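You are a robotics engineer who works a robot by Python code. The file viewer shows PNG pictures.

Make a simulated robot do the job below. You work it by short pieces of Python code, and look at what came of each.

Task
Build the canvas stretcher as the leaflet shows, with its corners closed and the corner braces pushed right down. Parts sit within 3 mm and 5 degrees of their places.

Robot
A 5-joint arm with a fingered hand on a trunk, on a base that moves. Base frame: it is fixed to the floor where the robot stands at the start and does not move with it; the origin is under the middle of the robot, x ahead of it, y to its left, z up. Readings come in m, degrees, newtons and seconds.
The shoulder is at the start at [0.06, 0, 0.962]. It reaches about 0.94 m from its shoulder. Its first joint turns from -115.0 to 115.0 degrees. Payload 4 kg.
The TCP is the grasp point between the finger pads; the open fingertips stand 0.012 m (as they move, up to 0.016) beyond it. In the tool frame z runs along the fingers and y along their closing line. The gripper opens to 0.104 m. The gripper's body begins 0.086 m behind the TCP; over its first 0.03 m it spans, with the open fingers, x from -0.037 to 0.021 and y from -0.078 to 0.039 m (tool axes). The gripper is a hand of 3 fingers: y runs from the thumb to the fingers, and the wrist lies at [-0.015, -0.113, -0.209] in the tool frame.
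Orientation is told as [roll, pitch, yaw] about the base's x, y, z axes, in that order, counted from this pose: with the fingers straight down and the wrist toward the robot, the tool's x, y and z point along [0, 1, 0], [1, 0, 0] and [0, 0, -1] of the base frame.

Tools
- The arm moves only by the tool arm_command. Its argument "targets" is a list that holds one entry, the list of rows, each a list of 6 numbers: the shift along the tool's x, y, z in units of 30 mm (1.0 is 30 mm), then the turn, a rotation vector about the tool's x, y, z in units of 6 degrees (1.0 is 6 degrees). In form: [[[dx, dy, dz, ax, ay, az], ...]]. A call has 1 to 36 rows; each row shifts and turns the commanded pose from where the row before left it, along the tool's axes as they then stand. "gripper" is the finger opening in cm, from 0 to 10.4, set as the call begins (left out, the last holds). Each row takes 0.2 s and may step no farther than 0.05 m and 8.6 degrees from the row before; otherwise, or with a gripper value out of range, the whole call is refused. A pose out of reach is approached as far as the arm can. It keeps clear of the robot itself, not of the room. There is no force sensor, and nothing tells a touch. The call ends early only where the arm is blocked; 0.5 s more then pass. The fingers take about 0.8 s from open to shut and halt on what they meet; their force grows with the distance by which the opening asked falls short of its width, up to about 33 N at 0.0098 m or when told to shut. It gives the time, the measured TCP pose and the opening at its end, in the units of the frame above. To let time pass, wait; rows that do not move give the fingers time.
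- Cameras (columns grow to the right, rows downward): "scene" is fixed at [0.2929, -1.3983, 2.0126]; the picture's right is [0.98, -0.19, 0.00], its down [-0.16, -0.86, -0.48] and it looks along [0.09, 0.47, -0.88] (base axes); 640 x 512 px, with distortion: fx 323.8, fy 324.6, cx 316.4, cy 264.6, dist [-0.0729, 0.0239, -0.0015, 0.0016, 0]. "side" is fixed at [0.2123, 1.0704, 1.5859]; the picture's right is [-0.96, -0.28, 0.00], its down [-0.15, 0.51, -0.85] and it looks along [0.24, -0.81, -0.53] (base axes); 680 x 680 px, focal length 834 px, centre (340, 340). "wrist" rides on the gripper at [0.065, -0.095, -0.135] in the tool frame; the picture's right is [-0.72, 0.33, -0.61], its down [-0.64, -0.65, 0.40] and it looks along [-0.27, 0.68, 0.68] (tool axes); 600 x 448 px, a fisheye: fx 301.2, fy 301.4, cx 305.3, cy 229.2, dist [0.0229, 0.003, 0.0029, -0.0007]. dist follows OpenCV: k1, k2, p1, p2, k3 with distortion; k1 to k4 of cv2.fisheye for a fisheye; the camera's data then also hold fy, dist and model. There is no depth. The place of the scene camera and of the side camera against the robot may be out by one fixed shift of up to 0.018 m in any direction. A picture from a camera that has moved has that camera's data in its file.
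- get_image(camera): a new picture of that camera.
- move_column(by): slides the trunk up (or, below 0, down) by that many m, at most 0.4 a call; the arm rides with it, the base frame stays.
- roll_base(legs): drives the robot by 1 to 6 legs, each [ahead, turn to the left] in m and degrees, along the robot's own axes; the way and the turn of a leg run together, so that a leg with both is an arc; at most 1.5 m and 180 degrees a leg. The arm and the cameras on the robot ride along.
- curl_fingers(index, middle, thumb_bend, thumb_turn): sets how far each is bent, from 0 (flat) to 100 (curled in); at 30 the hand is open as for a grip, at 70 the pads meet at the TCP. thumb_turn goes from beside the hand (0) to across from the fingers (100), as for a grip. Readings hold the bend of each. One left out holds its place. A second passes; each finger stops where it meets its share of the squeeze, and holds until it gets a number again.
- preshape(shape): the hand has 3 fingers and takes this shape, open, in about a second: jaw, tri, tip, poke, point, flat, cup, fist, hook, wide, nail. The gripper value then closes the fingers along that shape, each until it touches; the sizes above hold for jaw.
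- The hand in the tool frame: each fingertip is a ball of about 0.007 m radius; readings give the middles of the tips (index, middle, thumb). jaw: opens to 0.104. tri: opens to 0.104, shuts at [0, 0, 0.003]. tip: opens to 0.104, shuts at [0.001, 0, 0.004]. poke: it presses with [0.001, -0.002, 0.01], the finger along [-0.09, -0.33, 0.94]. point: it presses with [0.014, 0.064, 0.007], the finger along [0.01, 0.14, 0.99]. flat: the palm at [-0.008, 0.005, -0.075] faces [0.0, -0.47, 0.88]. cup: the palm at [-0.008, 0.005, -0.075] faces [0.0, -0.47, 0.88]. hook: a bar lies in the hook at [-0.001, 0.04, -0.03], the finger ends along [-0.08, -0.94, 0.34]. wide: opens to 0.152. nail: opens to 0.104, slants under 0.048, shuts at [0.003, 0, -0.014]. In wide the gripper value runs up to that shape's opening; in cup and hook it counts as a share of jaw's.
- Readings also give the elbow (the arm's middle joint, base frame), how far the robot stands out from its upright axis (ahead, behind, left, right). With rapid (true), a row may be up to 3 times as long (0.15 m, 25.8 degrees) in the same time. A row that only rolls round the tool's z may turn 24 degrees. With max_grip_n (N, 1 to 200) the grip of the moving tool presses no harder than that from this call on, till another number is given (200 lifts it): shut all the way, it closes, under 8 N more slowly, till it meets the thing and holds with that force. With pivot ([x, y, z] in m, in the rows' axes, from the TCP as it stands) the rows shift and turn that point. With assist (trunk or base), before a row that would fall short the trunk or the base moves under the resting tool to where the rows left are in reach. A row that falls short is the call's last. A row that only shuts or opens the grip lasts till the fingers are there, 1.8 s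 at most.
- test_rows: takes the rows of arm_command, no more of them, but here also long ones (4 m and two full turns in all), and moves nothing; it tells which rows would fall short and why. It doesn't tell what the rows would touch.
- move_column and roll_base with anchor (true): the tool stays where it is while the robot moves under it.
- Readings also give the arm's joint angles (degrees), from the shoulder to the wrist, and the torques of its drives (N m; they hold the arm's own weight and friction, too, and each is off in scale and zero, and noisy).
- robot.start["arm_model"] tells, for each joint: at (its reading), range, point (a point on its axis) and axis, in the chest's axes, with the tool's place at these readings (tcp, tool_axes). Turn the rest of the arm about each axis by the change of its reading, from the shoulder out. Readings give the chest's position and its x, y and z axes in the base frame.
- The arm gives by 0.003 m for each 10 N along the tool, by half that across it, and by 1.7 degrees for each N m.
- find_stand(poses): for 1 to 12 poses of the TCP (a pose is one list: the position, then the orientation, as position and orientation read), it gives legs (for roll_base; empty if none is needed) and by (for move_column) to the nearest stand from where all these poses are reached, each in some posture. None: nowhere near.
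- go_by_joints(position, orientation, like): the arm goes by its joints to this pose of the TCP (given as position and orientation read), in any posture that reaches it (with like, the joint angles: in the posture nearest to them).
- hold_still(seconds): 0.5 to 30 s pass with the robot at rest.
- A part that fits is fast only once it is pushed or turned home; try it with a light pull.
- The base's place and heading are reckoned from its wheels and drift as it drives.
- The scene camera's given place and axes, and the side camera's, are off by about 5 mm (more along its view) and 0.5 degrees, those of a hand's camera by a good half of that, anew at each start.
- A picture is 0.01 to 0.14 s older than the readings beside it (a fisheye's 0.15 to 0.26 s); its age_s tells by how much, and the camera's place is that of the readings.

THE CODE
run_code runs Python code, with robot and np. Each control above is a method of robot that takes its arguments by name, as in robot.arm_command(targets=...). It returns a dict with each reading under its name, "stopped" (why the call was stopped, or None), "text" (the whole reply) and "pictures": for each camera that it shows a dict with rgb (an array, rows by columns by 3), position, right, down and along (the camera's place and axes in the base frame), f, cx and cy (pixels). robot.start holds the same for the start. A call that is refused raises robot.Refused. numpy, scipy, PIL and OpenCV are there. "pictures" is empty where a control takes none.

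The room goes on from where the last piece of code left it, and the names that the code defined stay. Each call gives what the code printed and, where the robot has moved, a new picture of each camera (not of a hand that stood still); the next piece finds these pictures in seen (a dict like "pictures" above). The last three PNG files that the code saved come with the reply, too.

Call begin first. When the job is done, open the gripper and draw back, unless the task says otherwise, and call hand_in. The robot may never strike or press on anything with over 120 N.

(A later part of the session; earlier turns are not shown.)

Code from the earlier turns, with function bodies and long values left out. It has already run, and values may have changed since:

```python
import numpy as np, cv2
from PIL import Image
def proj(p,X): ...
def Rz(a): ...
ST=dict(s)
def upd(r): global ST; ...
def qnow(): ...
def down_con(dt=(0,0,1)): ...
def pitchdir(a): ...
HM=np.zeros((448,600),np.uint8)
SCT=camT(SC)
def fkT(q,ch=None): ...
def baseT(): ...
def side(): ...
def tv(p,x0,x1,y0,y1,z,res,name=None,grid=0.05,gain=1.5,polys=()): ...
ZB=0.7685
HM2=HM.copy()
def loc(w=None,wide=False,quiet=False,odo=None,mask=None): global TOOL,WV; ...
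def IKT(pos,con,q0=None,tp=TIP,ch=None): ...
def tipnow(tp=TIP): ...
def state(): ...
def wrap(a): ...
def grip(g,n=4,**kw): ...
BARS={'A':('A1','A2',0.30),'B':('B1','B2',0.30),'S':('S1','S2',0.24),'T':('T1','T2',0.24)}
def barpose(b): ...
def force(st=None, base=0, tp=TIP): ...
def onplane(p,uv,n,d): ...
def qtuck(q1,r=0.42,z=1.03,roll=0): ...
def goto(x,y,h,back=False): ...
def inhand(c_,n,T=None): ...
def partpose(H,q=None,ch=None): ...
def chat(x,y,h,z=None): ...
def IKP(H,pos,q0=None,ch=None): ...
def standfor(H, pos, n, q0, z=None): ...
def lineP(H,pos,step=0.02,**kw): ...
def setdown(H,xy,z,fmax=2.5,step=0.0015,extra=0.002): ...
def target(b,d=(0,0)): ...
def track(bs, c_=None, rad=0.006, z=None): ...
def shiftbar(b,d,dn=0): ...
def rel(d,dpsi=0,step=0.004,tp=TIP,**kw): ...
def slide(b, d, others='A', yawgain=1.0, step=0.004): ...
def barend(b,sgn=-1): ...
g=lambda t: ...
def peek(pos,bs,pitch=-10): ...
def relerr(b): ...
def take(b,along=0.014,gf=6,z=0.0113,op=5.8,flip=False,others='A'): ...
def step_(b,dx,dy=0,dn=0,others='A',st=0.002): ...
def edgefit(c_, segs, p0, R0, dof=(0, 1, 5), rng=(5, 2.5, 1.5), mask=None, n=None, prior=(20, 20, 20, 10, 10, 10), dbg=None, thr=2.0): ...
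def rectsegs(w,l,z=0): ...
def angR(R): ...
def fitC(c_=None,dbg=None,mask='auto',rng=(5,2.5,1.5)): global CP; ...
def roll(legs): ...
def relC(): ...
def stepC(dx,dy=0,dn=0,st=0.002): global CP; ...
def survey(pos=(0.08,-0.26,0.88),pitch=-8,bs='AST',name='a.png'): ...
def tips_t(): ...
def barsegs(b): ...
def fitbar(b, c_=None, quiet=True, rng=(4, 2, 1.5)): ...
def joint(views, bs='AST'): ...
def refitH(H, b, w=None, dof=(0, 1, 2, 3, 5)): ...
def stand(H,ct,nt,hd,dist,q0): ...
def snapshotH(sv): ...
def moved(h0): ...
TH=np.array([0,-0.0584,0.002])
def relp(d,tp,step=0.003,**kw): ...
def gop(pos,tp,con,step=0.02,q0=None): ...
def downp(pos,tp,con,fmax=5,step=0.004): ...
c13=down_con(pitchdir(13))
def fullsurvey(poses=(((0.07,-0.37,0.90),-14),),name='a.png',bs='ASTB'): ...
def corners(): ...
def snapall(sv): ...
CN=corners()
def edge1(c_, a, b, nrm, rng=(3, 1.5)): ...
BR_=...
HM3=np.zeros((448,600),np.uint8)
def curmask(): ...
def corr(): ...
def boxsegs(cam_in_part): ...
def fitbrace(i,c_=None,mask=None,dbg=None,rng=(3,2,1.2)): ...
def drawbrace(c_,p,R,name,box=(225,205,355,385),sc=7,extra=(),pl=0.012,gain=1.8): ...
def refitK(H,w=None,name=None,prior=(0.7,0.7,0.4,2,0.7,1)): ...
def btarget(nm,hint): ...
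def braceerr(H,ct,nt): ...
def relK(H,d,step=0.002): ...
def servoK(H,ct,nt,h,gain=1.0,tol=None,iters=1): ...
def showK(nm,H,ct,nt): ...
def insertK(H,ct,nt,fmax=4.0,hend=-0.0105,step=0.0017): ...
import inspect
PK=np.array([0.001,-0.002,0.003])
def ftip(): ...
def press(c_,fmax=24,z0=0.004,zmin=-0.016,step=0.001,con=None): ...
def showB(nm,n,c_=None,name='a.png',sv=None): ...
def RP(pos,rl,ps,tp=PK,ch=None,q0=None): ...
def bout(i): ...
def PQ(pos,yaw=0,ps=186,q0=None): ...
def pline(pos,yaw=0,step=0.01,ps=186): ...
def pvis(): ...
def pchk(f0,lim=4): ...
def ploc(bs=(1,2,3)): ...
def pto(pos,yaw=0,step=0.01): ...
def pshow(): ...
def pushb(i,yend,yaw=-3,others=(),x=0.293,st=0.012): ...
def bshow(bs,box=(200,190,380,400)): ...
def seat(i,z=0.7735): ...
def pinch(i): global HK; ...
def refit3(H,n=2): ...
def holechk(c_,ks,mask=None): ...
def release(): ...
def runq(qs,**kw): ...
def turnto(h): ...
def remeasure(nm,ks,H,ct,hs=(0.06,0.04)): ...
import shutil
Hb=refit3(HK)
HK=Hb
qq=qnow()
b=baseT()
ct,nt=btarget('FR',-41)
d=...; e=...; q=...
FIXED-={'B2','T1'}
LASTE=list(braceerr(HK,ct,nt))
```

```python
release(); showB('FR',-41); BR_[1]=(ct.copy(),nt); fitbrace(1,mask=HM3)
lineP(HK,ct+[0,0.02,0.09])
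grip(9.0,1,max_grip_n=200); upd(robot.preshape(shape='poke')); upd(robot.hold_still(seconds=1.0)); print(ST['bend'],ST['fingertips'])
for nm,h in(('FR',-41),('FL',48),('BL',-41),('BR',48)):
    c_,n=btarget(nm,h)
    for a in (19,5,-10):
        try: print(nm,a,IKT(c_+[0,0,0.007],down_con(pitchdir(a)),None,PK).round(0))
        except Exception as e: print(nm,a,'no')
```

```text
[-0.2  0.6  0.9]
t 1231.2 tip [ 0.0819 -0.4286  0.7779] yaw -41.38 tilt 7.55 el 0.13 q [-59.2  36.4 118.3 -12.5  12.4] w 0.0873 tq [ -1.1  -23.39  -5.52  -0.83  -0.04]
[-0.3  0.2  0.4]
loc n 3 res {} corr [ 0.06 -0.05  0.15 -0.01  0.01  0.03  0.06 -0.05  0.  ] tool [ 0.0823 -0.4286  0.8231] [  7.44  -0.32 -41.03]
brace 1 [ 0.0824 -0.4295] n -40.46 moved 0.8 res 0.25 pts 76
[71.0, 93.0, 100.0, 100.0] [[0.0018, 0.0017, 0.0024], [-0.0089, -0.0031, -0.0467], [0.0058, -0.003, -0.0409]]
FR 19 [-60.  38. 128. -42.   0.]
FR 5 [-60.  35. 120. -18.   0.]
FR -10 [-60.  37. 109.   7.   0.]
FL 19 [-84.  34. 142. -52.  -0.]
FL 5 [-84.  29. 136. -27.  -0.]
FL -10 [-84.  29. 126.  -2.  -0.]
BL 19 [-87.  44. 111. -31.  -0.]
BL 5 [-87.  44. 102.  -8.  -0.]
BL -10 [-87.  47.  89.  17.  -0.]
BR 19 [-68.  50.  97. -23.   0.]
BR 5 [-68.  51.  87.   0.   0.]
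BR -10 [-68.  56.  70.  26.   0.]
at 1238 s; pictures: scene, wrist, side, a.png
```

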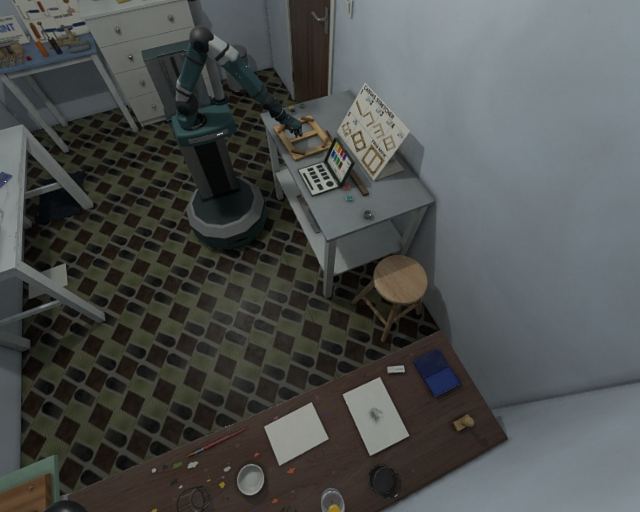

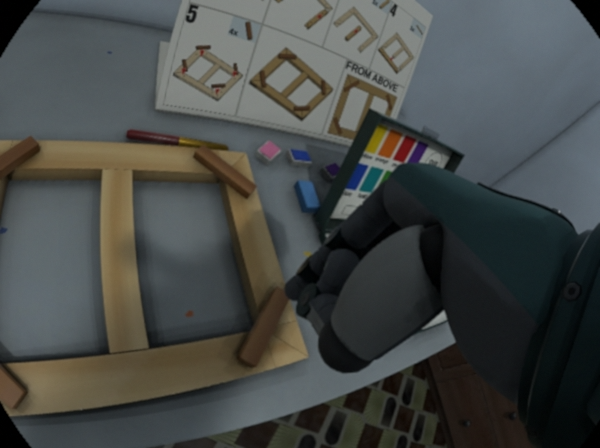

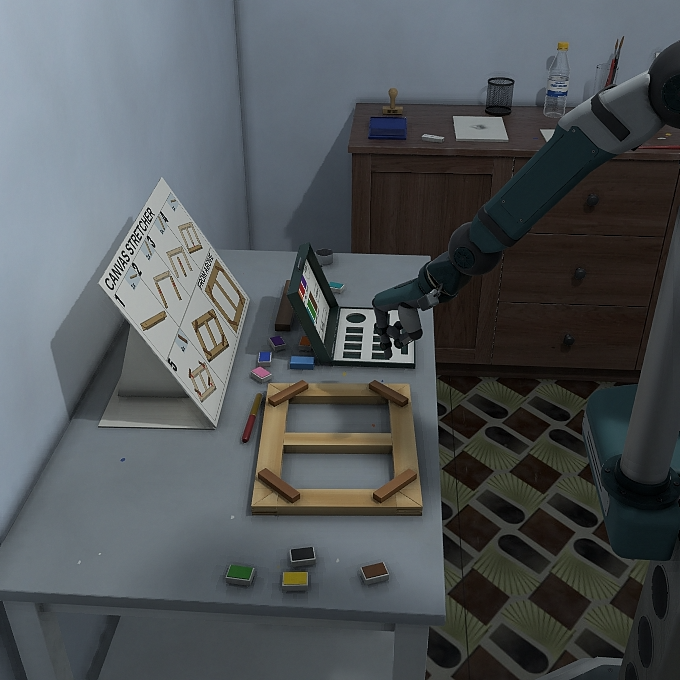

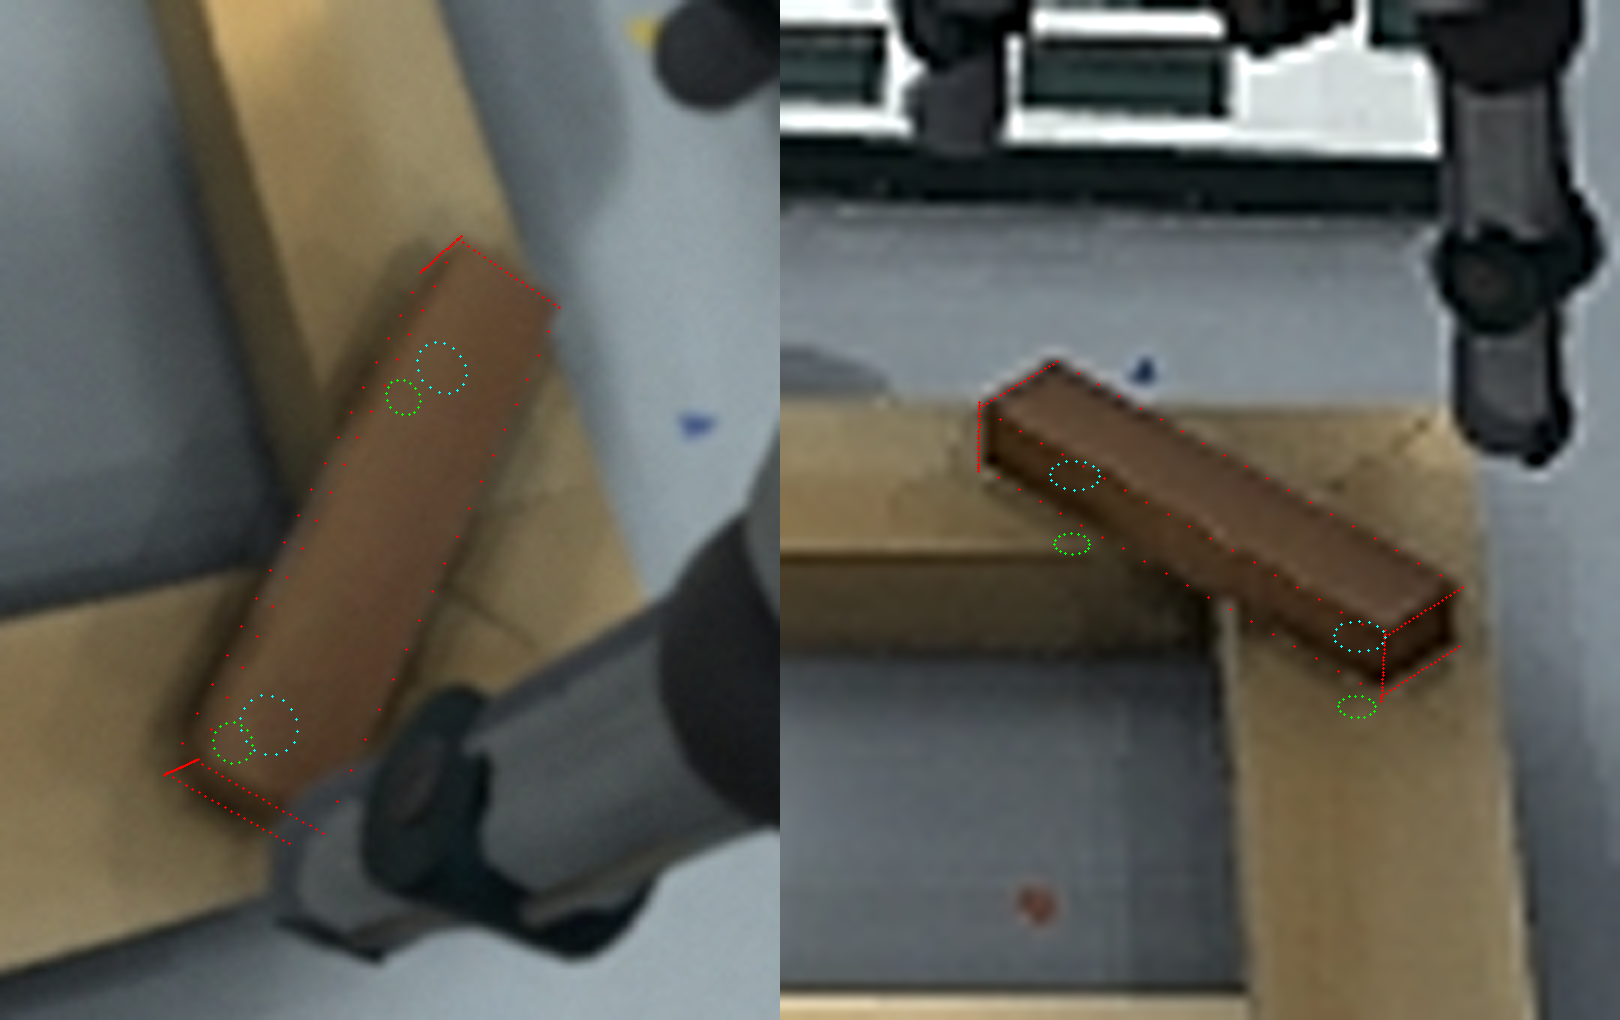

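```python
def sideavg(n=6): return dict(SCT,rgb=np.mean([side()['rgb'].astype(np.float32) for _ in range(n)],0))
SB0=sideavg()
HINT={'FR':-41,'FL':48,'BL':-41,'BR':48}
def press2(c_,fmax=25,con=None,verbose=True):
    con=con or down_con(pitchdir(10)); c_=np.array(c_,float)
    gop(c_+[0,0,0.007+0.012],PK,con); loc(quiet=True,mask=HM2); p,R=TOOL; e=c_-(p+R@ftip())
    relp([e[0],e[1],e[2]+0.007+0.003],PK); f0=force(tp=PK); f=np.zeros(3); D=[]; out=[]
    for i in range(24):
        d=np.r_[np.clip(f[:2]*0.00022,-0.0012,0.0012)*(np.hypot(*f[:2])>1.2),-0.0014]; relp(d,PK); D.append(d); f=force(tp=PK)-f0
        p,R=fkT(qnow()); t=p+R@ftip(); out.append('%.1f:(%.0f,%.0f,%.0f)'%((t[2]-0.007-c_[2])*1e3,*f))
        if f[2]>fmax or np.hypot(*f[:2])>9: break
    if verbose: print(' '.join(out))
    loc(quiet=True,mask=HM2); p,R=TOOL; print('at load: tip vs target',((p+R@ftip()-c_-[0,0,0.007])*1e3).round(1),'F',f.round(1),'tip',ftip())
    D=np.sum(D,0); relp(-D,PK,0.003); relp([0,0,0.015],PK,0.005)
c_,n=btarget('FR',-41)
runq([IKT(c_+[0,0,0.06],down_con(pitchdir(10)),None,PK)])
press2(c_)
gop(c_+[0,0.02,0.09],PK,down_con(pitchdir(10)))
SB1=sideavg()
def shift(a,b,P,half=(22,16)):
    u=proj(a,P)[0]; x,y=int(u[0]),int(u[1]); g=lambda c:cv2.GaussianBlur(c['rgb'][y-half[1]-4:y+half[1]+4,x-half[0]-4:x+half[0]+4].astype(np.float32),(0,0),0.6)
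    return g(a),g(b)
def bfit(c_,nm,dof=(2,)):
    p0,n0=btarget(nm,HINT[nm]); sg=boxsegs(Rz(n0).T@(c_['position']-p0)); p,R,e,n=edgefit(c_,sg,p0,Rz(n0),dof=dof,rng=(1.5,1.2,1.0),thr=1.2); return ((p-p0)*1e3).round(2),round(e,2),n
for nm in HINT: print(nm,bfit(SB0,nm),bfit(SB1,nm))
A,B=shift(SB0,SB1,c_); Image.fromarray(np.clip(cv2.resize(np.hstack([A,B]),None,fx=15,fy=15,interpolation=cv2.INTER_CUBIC)*1.3,0,255).astype(np.uint8)).save('a.png')
```

```text
2.4:(1,0,-1) 2.3:(-0,1,4) -0.1:(-2,0,9) -1.4:(-3,2,15) -0.8:(-4,4,22) -0.0:(-7,3,25)
at load: tip vs target [0.4 2.2 0.5] F [-6.8  2.7 25.2] tip [0.002  0.0008 0.003 ]
FR (array([0.  , 0.  , 0.82]), 0.14, 133) (array([0.  , 0.  , 0.21]), 0.2, 132)
FL (array([ 0.  ,  0.  , -0.13]), 0.08, 112) (array([ 0.  ,  0.  , -0.39]), 0.1, 114)
BL (array([ 0.  ,  0.  , -0.01]), 0.16, 143) (array([ 0.  ,  0.  , -0.02]), 0.19, 143)
BR (array([ 0.  ,  0.  , -0.55]), 0.13, 141) (array([ 0.  ,  0.  , -0.54]), 0.13, 139)
at 1250 s; pictures: scene, wrist, side, a.png
```

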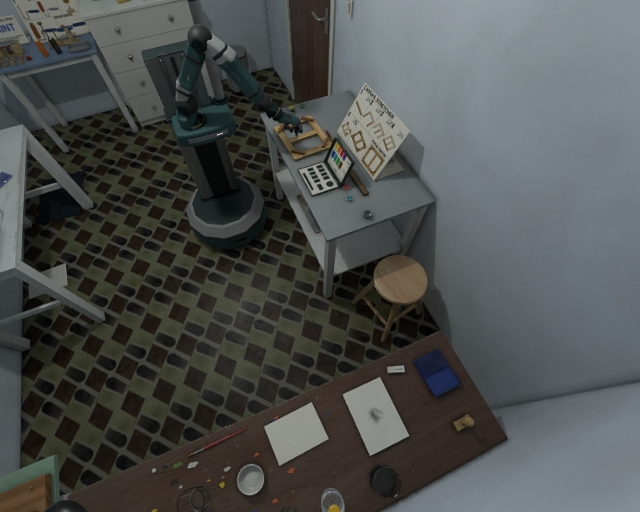

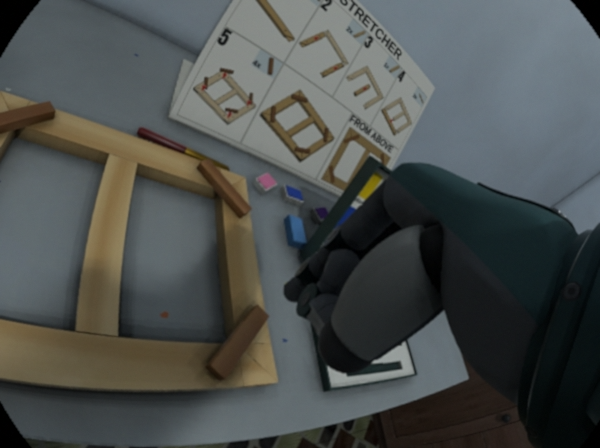

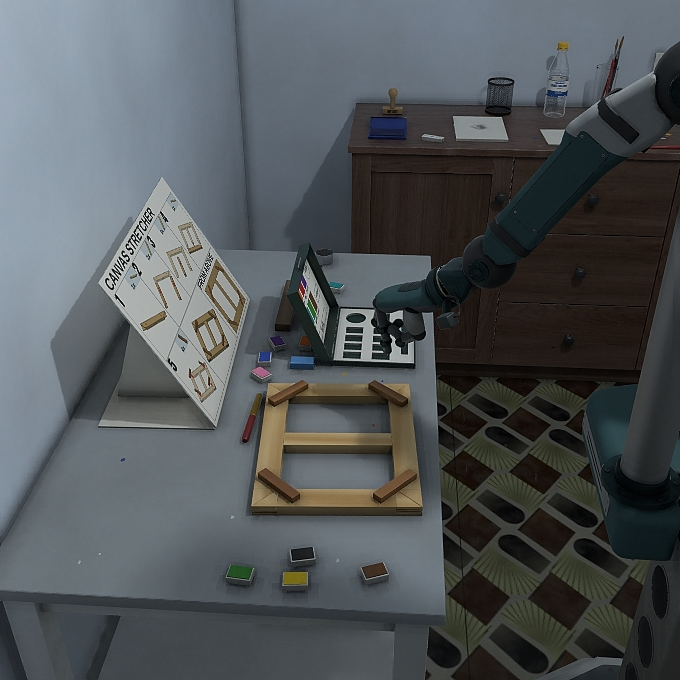

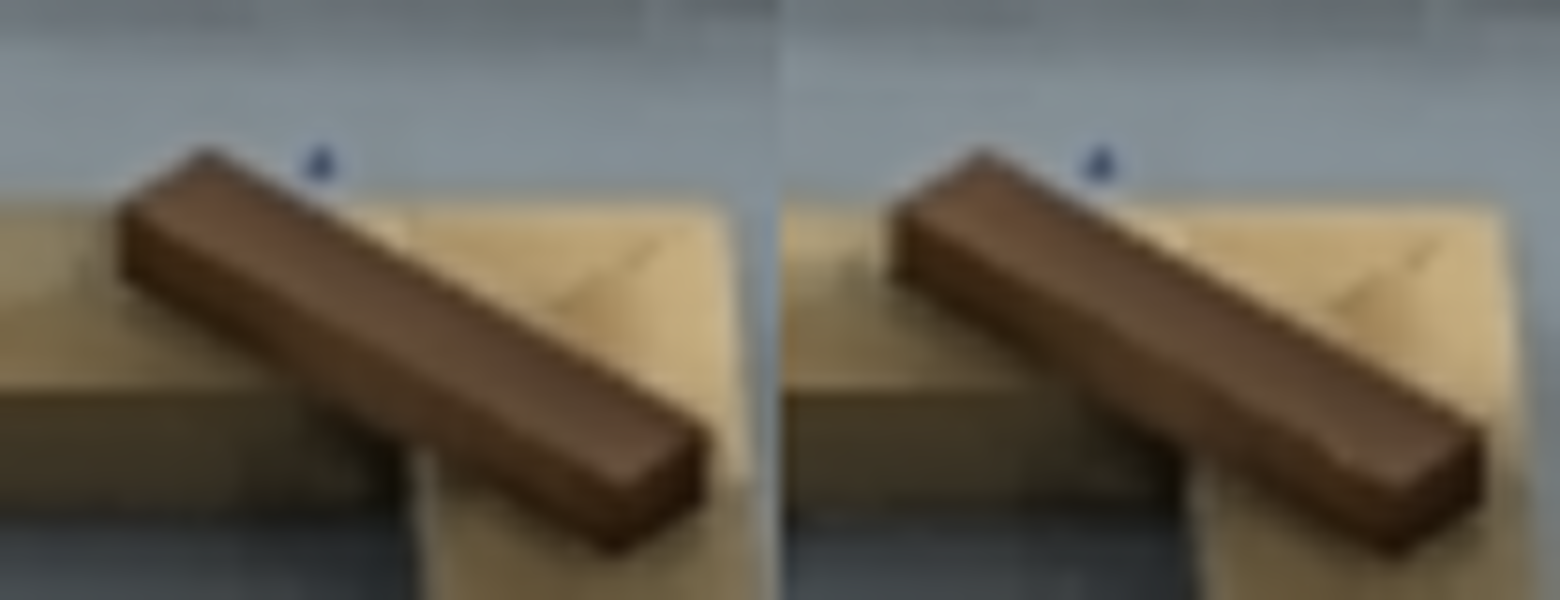

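```python
cP=down_con(pitchdir(5))
def pressall(nm,offs=(0,0.025,-0.025),fmax=24):
    c_,n=btarget(nm,HINT[nm]); a=Rz(n)[:,0]
    gop(c_+[0,0,0.06],PK,cP,0.025)
    for o in offs:
        print(nm,o); gop(c_+a*o+[0,0,0.025],PK,cP); press2(c_+a*o,fmax,cP)
    gop(c_+[0,0,0.06],PK,cP)
runq([IKT(tipnow(PK),cP,None,PK)])
pressall('FR',(0.025,-0.025)); pressall('FL')
gop([0.10,-0.30,0.90],PK,cP); SB2=sideavg()
for nm in HINT: print(nm,bfit(SB1,nm),bfit(SB2,nm))
```

```text
FR 0.025
1.1:(-1,1,1) -0.8:(2,1,2) 0.4:(-1,0,3) 0.3:(-3,1,9) -0.0:(-3,-1,11) 0.5:(-5,2,17) 0.2:(-6,1,23) 0.0:(-3,4,24) 0.5:(-3,4,27)
at load: tip vs target [0.9 0.7 0.6] F [-2.8  3.8 27.4] tip [ 0.0024 -0.0001  0.0022]
FR -0.025
1.9:(0,-1,-2) 0.9:(-1,1,2) -0.0:(-1,0,4) 1.1:(-3,0,8) 0.4:(-2,3,13) -0.0:(-5,1,18) -0.3:(-5,3,25)
at load: tip vs target [ 1.1 -0.   0.4] F [-4.9  3.1 25.1] tip [0.0018 0.0013 0.0036]
FL 0
1.4:(1,-2,1) 0.9:(1,1,3) 1.3:(-1,-3,10) 1.0:(-5,-1,18) 1.2:(-4,-2,24)
at load: tip vs target [-3.9  0.6  2.4] F [-4.4 -1.7 24. ] tip [ 0.0028 -0.0052  0.0002]
FL 0.025
4.1:(1,-0,-1) 1.6:(0,0,-1) 1.0:(0,-2,2) 0.6:(0,-2,5) 0.1:(-5,-2,18) 0.2:(-4,2,18) 0.2:(-7,-1,28)
at load: tip vs target [-0.3 -0.5  1.1] F [-6.7 -0.9 28. ] tip [0.0023 0.0016 0.0031]
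FL -0.025
1.8:(1,-0,-2) 1.4:(-1,2,5) 1.6:(-3,-1,13) 1.8:(-2,-0,12) 0.8:(-5,-1,17) 0.8:(-8,-0,30)
at load: tip vs target [-1.9  1.3  0.6] F [-7.6 -0.4 30.4] tip [ 0.002  -0.0002  0.0031]
FR (array([0.  , 0.  , 0.21]), 0.2, 132) (array([0.  , 0.  , 0.06]), 0.15, 114)
FL (array([ 0.  ,  0.  , -0.39]), 0.1, 114) (array([0.  , 0.  , 2.39]), 0.52, 61)
BL (array([ 0.  ,  0.  , -0.02]), 0.19, 143) (array([0.  , 0.  , 1.29]), 0.19, 109)
BR (array([ 0.  ,  0.  , -0.54]), 0.13, 139) (array([ 0.  ,  0.  , -1.25]), 0.18, 145)
at 1307 s; pictures: scene, wrist, side
```

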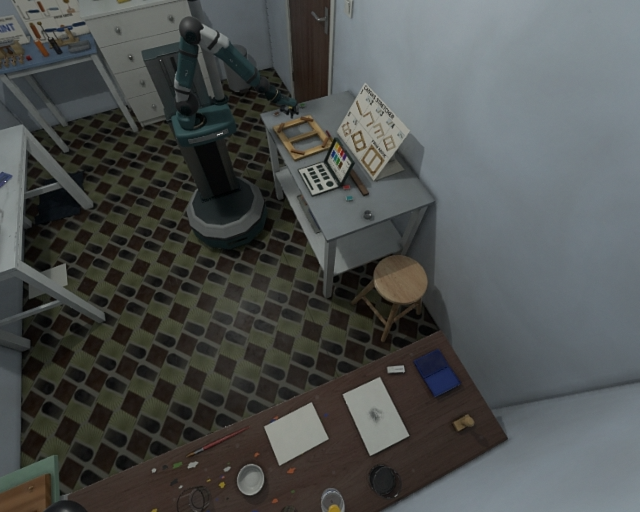

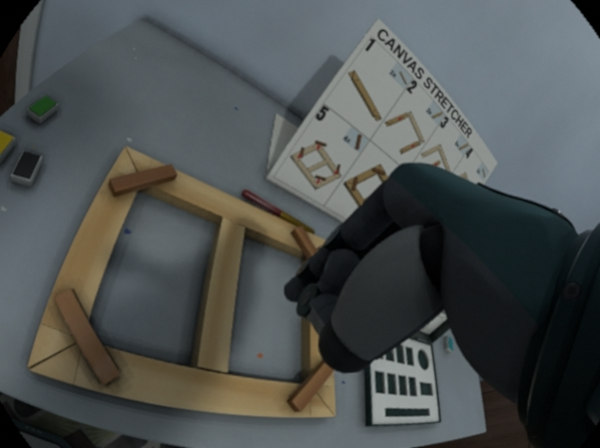

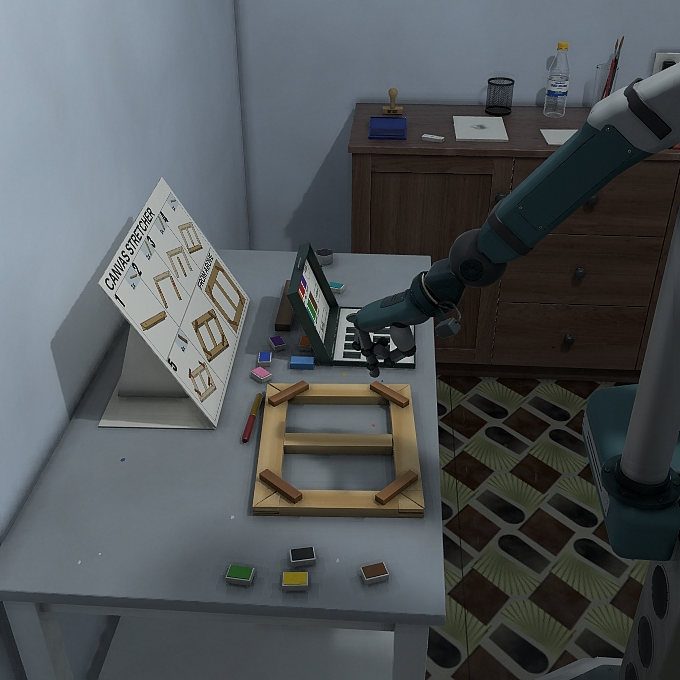

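```python
loc(mask=HM2)
a=tv(WV,0.0,0.32,-0.50,-0.12,ZB,0.0003,None,polys=[],grid=0)
Image.fromarray(a).save('a.png')
A=SB1['rgb'][370:525,240:435]; B=SB2['rgb'][370:525,240:435]
Image.fromarray(np.clip(cv2.resize(np.hstack([A,B]),None,fx=4.5,fy=4.5,interpolation=cv2.INTER_CUBIC)*1.3,0,255).astype(np.uint8)).save('b.png')
```

```text
loc n 4 res {} corr [-0.16 -0.15  0.53 -0.03  0.01  0.06 -0.16 -0.15  0.  ] tool [ 0.1019 -0.3037  0.9036] [ -0.06  -5.06 -17.1 ]
at 1307 s; pictures: scene, wrist, side, a.png, b.png
```

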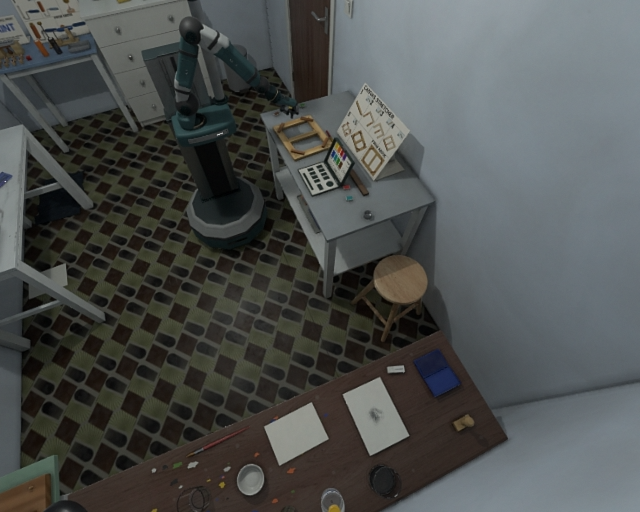

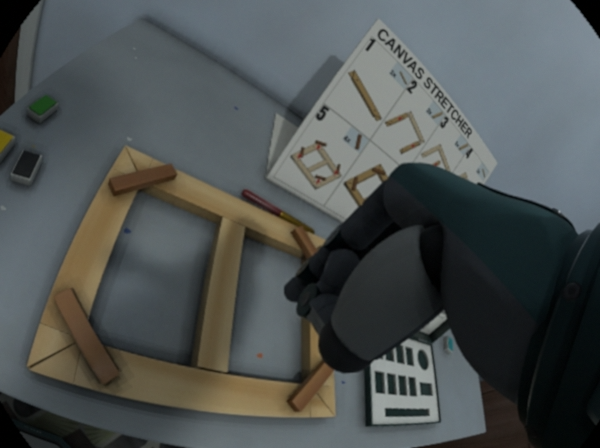

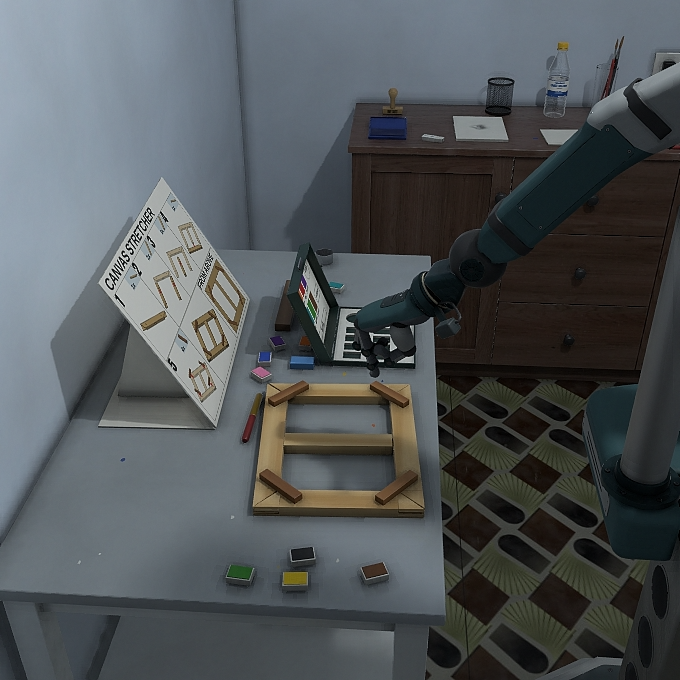

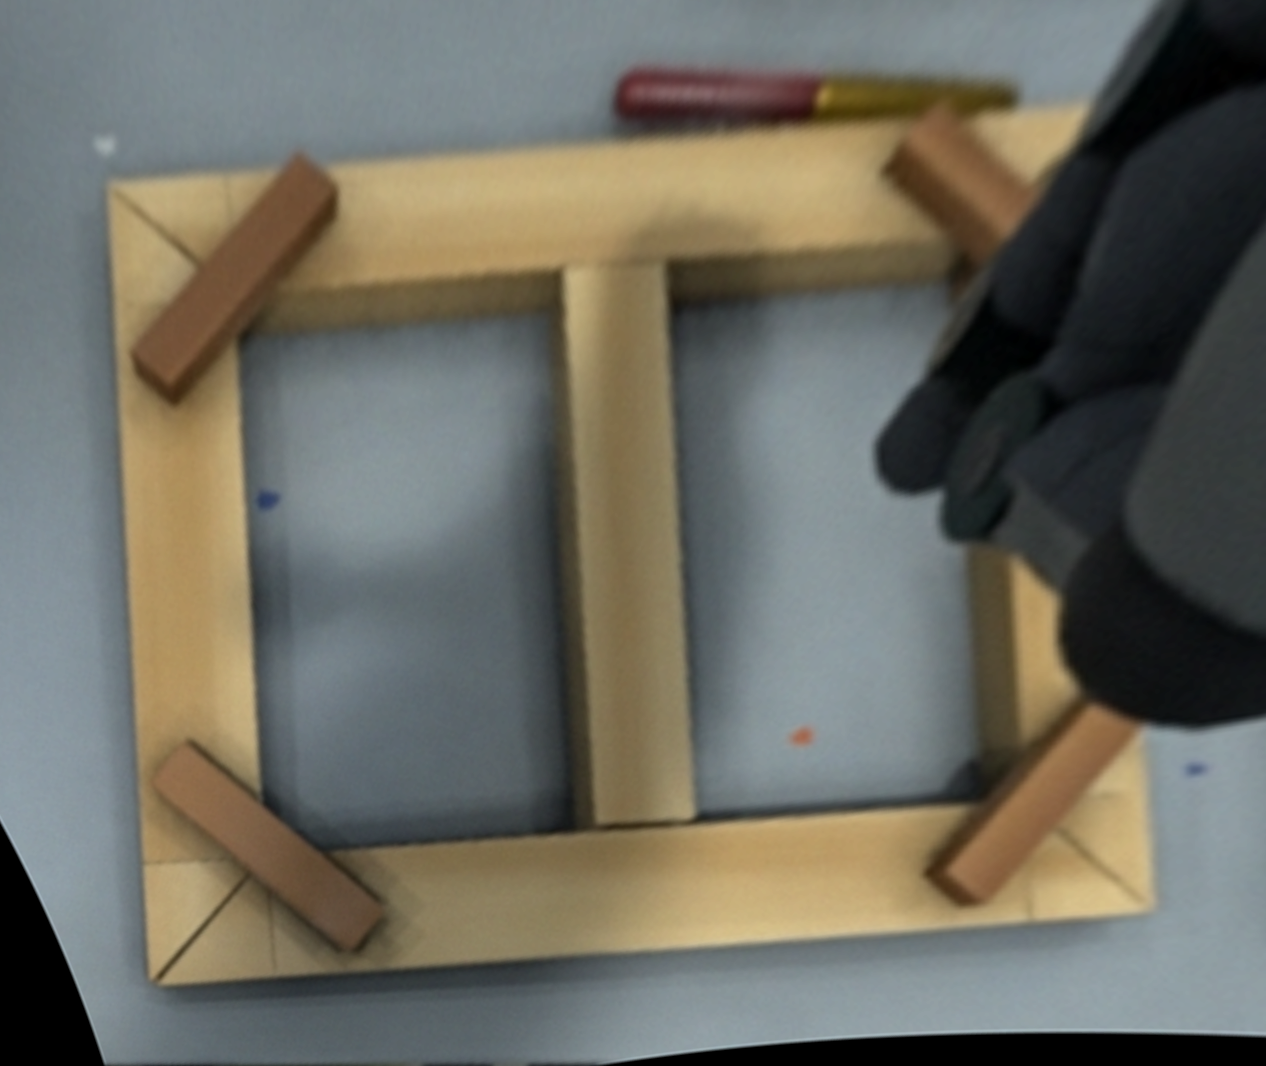

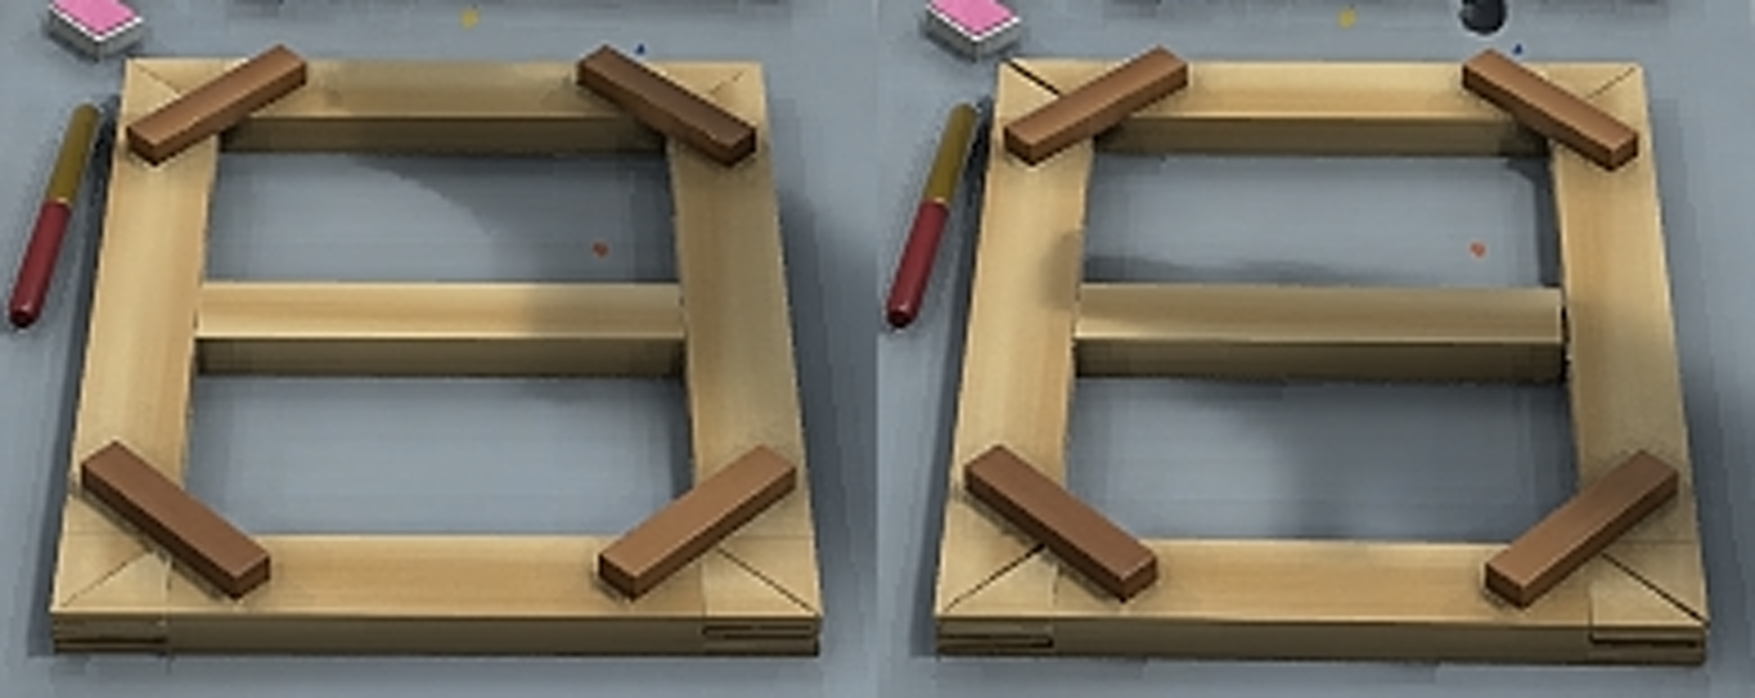

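```python
def barsegs(b):
    L=BARS[b][2]/2; S=[((0.018,-L+0.004,0),(0.018,-L+0.05,0)),((0.018,-L+0.085,0),(0.018,L-0.085,0)),((0.018,L-0.05,0),(0.018,L-0.004,0))]
    if b in 'AB': S+=[((-0.018,-L+0.075,0),(-0.018,-0.02,0)),((-0.018,0.02,0),(-0.018,L-0.075,0))]
    else: S+=[((-0.018,-L+0.08,0),(-0.018,L-0.08,0))]
    return S
BP={b:barpose(b) for b in 'ABST'}
def framefit(c_,mask=None,rng=(4,2,1.2),upd_=False,bs='ABST'):
    o={}
    for b in bs:
        p,R,e,n=edgefit(c_,barsegs(b),BP[b][0],Rz(BP[b][1]),dof=(0,5),mask=mask,rng=rng,thr=1.2); o[b]=(p,angR(R),e,n)
    def dist(b1,b2,s):
        P=o[b1][0]+Rz(o[b1][1])@[0,s,0]; return -(P-o[b2][0])@Rz(o[b2][1])[:,0]*1e3+36
    y=lambda b:wrap(o[b][1]-o['A'][1]+45)%90-45
    print('width L %.2f R %.2f | length back %.2f front %.2f | yaw A %.2f, rel B %.2f S %.2f T %.2f'%(dist('A','B',0.132),dist('A','B',-0.132),dist('S','T',-0.102),dist('S','T',0.102),o['A'][1],y('B'),y('S'),y('T')),[(round(o[b][2],2),o[b][3]) for b in bs])
    if upd_:
        for b in bs: BP[b]=o[b][:2]
    return o
for c in (SB0,SB1,SB2): o=framefit(c)
print({b:((o[b][0]-BP[b][0])*1e3).round(1) for b in o})
BF={}
for nm in HINT:
    p0,n0=btarget(nm,HINT[nm]); sg=boxsegs(Rz(n0).T@(SB2['position']-p0)); p,R,e,n=edgefit(SB2,sg,p0,Rz(n0),rng=(4,2,1.2),thr=1.2); BF[nm]=(p,angR(R)); print(nm,((p-p0)*1e3).round(1),round(angR(R)-n0,2),round(e,2),n)
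```

```text
width L 240.67 R 240.21 | length back 299.34 front 298.74 | yaw A 3.89, rel B 0.10 S -0.07 T -0.24 [(0.17, 159), (0.2, 160), (0.12, 119), (0.16, 114)]
width L 240.65 R 239.93 | length back 299.26 front 298.37 | yaw A 3.92, rel B 0.16 S -0.07 T -0.32 [(0.18, 160), (0.2, 154), (0.16, 119), (0.09, 113)]
width L 241.42 R 242.47 | length back 299.62 front 302.00 | yaw A 4.53, rel B -0.23 S -1.35 T -0.69 [(0.19, 150), (0.19, 148), (0.16, 119), (0.21, 114)]
{'A': array([-0.4, -0. ,  0. ]), 'B': array([-2.4, -0.2,  0. ]), 'S': array([-0.2,  3.3,  0. ]), 'T': array([-0.1,  2. ,  0. ])}
FR [-1.7  1.2  0. ] -0.59 0.12 142
FL [-3.6  2.3  0. ] 1.81 0.08 142
BL [-2.7  1.   0. ] 0.41 0.17 144
BR [-0.1  1.8  0. ] -1.72 0.07 144
at 1307 s; pictures: none, as the robot has not moved
```

```python
cU=down_con(pitchdir(19))
c_=BF['BL'][0]
runq([IKT(c_+[-0.02,-0.02,0.08],cU,None,PK)]); loc(mask=HM2); BR_[2]=BF['BL']; fitbrace(2,mask=HM2); c_=BR_[2][0]
gop(c_+[0,0,0.03],PK,cU); press2(c_,18,cU)
gop(c_+[-0.02,-0.02,0.08],PK,cU); loc(mask=HM2); fitbrace(2,mask=HM2)
upd(robot.preshape(shape='jaw')); grip(10.4,4)
runq([IKT([0.09,-0.36,0.91],down_con(pitchdir(-14)))]); loc()
tv(WV,0.0,0.32,-0.50,-0.12,ZB,0.0003,'a.png',grid=0)
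framefit(WV,HM,rng=(5,2.5,1.2));
```

```text
loc n 4 res {} corr [-0.35 -0.37 -0.21 -0.05  0.03  0.11 -0.35 -0.37 -0.  ] tool [ 0.2116 -0.2115  0.8633] [  0.07 -18.85  -5.6 ]
brace 2 [ 0.2312 -0.191 ] n -39.96 moved 1.2 res 0.27 pts 94
0.8:(-1,-0,1) 1.7:(-2,0,2) -0.5:(-1,-0,1) 1.3:(-0,2,3) 1.2:(-5,-0,10) -0.5:(-5,1,12) -0.7:(-5,-1,14) -0.1:(-8,1,20)
at load: tip vs target [ 0.3  1.6 -2.3] F [-8.4  0.6 19.6] tip [0.002  0.0022 0.0046]
loc n 4 res {} corr [-0.23  0.01  0.22 -0.02 -0.01  0.05 -0.23  0.01  0.01] tool [ 0.2125 -0.212   0.8626] [ -0.14 -19.11  -5.45]
brace 2 [ 0.2305 -0.191 ] n -40.05 moved 0.8 res 0.27 pts 97
loc n 3 res {} corr [-0.45 -0.12  0.34  0.    0.01  0.03 -0.45 -0.12 -0.  ] tool [ 0.0914 -0.3613  0.9142] [  0.07  13.86 -23.72]
width L 240.82 R 242.54 | length back 299.52 front 300.77 | yaw A 4.84, rel B -0.37 S -1.63 T -1.28 [(0.09, 164), (0.18, 141), (0.06, 119), (0.15, 88)]
at 1326 s; pictures: scene, wrist, side, a.png
```

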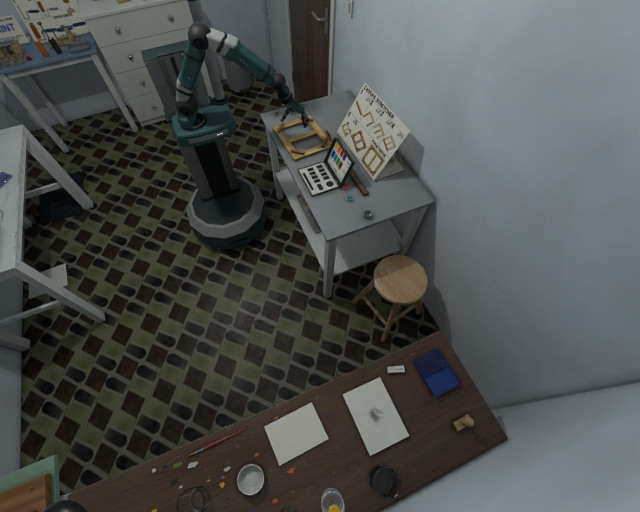

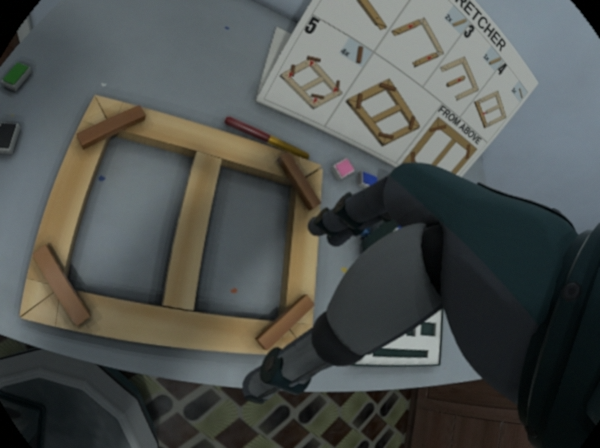

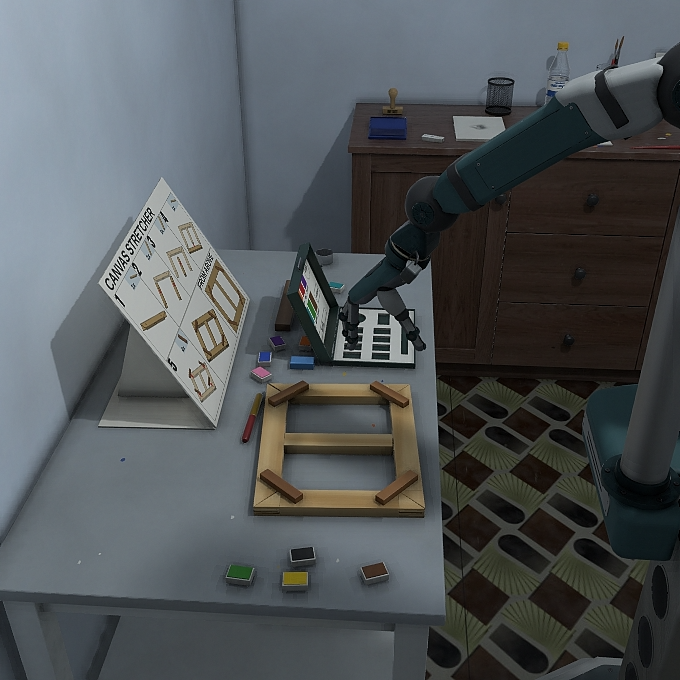

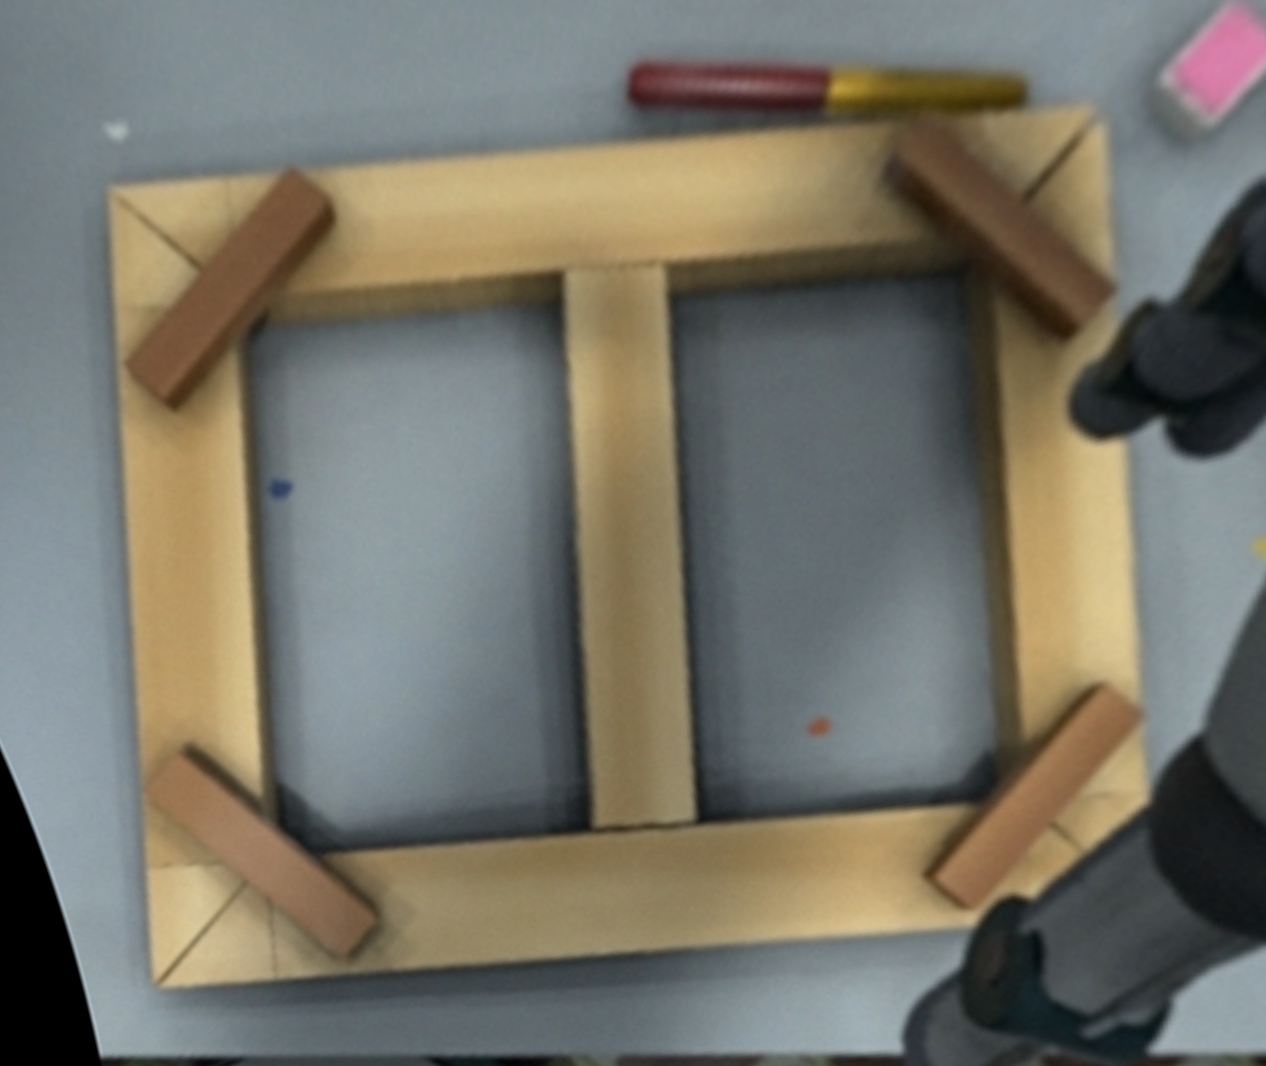

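```python
framefit(WV,HM,rng=(3,2,1.2),upd_=True); sv=sideavg(3); framefit(sv,rng=(2,1.5,1.2))
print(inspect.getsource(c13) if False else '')
def sfit(n=2):
    o=framefit(sideavg(n),rng=(2.5,1.5,1.2)); return o
def endX(o,b,s): return (o[b][0]+Rz(o[b][1])@[0,s,0])
cT=down_con(pitchdir(14))
def approach(P,dv,gap=0.004,z=0.7605,tp=TH,con=None):
    con=con or cT; S0=np.r_[P[:2]-dv[:2]*(0.008+gap),z]
    runq([IKT(S0+[0,0,0.07],con,None,tp)]); gop(S0+[0,0,0.025],tp,con); loc(quiet=True); p,R=TOOL; cr=p+R@tp-tipnow(tp)
    ok=downp(S0-cr,tp,con,fmax=4,step=0.006); loc(quiet=True); p,R=TOOL; print('thumb',(p+R@tp).round(4),'want',S0.round(4),ok); return ok
pB,nB=BP['B']; print(pB,nB,BP['A'])
dv=-Rz(nB)[:,0]; sR=0.132 if (Rz(nB)@[0,1,0])[1]<0 else -0.132
P=pB+Rz(nB)@[0.018,sR,0]; print(P,dv)
approach(P,dv); o0=sfit()
```

```text
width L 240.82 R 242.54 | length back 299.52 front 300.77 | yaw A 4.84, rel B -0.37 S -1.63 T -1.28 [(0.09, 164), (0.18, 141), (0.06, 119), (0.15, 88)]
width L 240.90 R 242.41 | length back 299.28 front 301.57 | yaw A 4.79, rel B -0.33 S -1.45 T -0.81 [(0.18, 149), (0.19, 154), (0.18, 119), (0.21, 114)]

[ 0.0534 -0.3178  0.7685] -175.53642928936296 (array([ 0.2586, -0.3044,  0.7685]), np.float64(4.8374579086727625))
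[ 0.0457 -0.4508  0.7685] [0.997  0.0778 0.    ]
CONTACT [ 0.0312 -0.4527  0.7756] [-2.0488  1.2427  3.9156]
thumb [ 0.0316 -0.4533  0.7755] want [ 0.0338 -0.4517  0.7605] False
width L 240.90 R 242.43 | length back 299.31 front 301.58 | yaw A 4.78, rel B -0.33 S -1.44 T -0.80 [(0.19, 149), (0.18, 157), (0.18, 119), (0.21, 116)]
at 1331 s; pictures: scene, wrist, side
```

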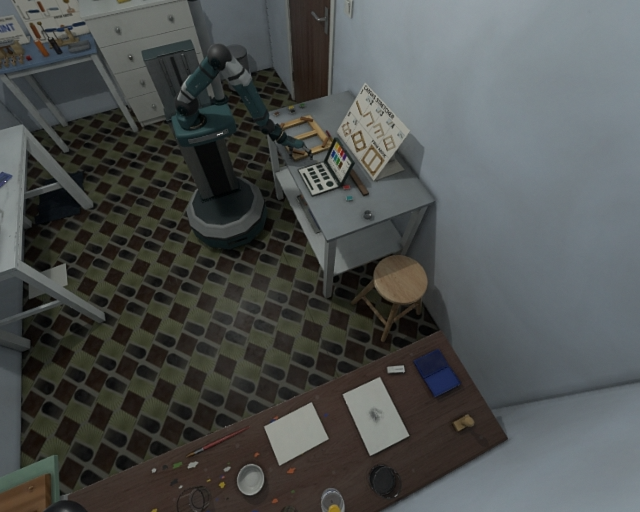

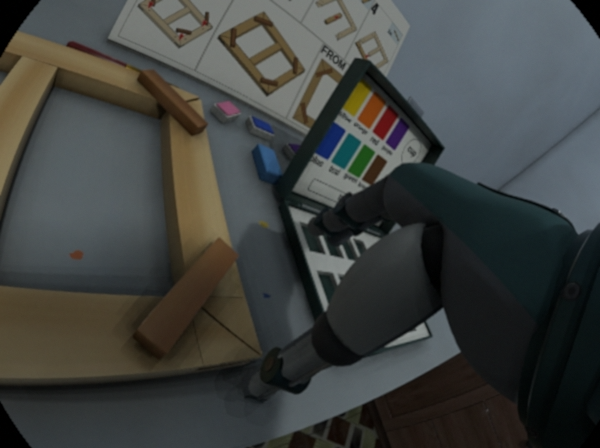

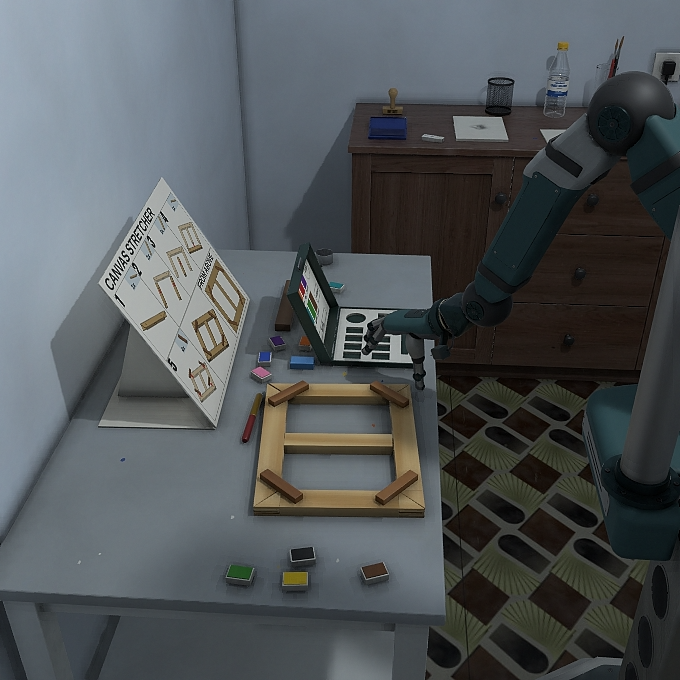

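```python
print(force(tp=TH)); state(); p,R=TOOL; print([(p+R@np.array(t)).round(4) for t in ST['fingertips']])
upd(robot.hold_still(seconds=0.5)); print(force(tp=TH))
relp([0,0,-0.002],TH); print(force(tp=TH),tipnow(TH))
sv=side(); Image.fromarray(cv2.resize(sv['rgb'][280:430,330:520],None,fx=6,fy=6,interpolation=cv2.INTER_CUBIC)).save('a.png')
```

```text
[-0.8954  0.3668  1.3761]
t 1331.4 tip [ 0.0781 -0.4868  0.7877] yaw -36.00 tilt -0.01 el 13.78 q [-54.7  38.  120.6 -29.4   0. ] w 0.0986 tq [ -1.25 -23.31  -5.41  -1.    -0.02]
[array([ 0.1242, -0.5131,  0.7999]), array([ 0.1183, -0.5301,  0.8016]), array([ 0.0302, -0.452 ,  0.7752])]
[-0.0105  0.1312  0.1488]
[-1.3326 -0.1864  1.9274] [ 0.0312 -0.4527  0.7736]
at 1332 s; pictures: scene, wrist, side, a.png
```

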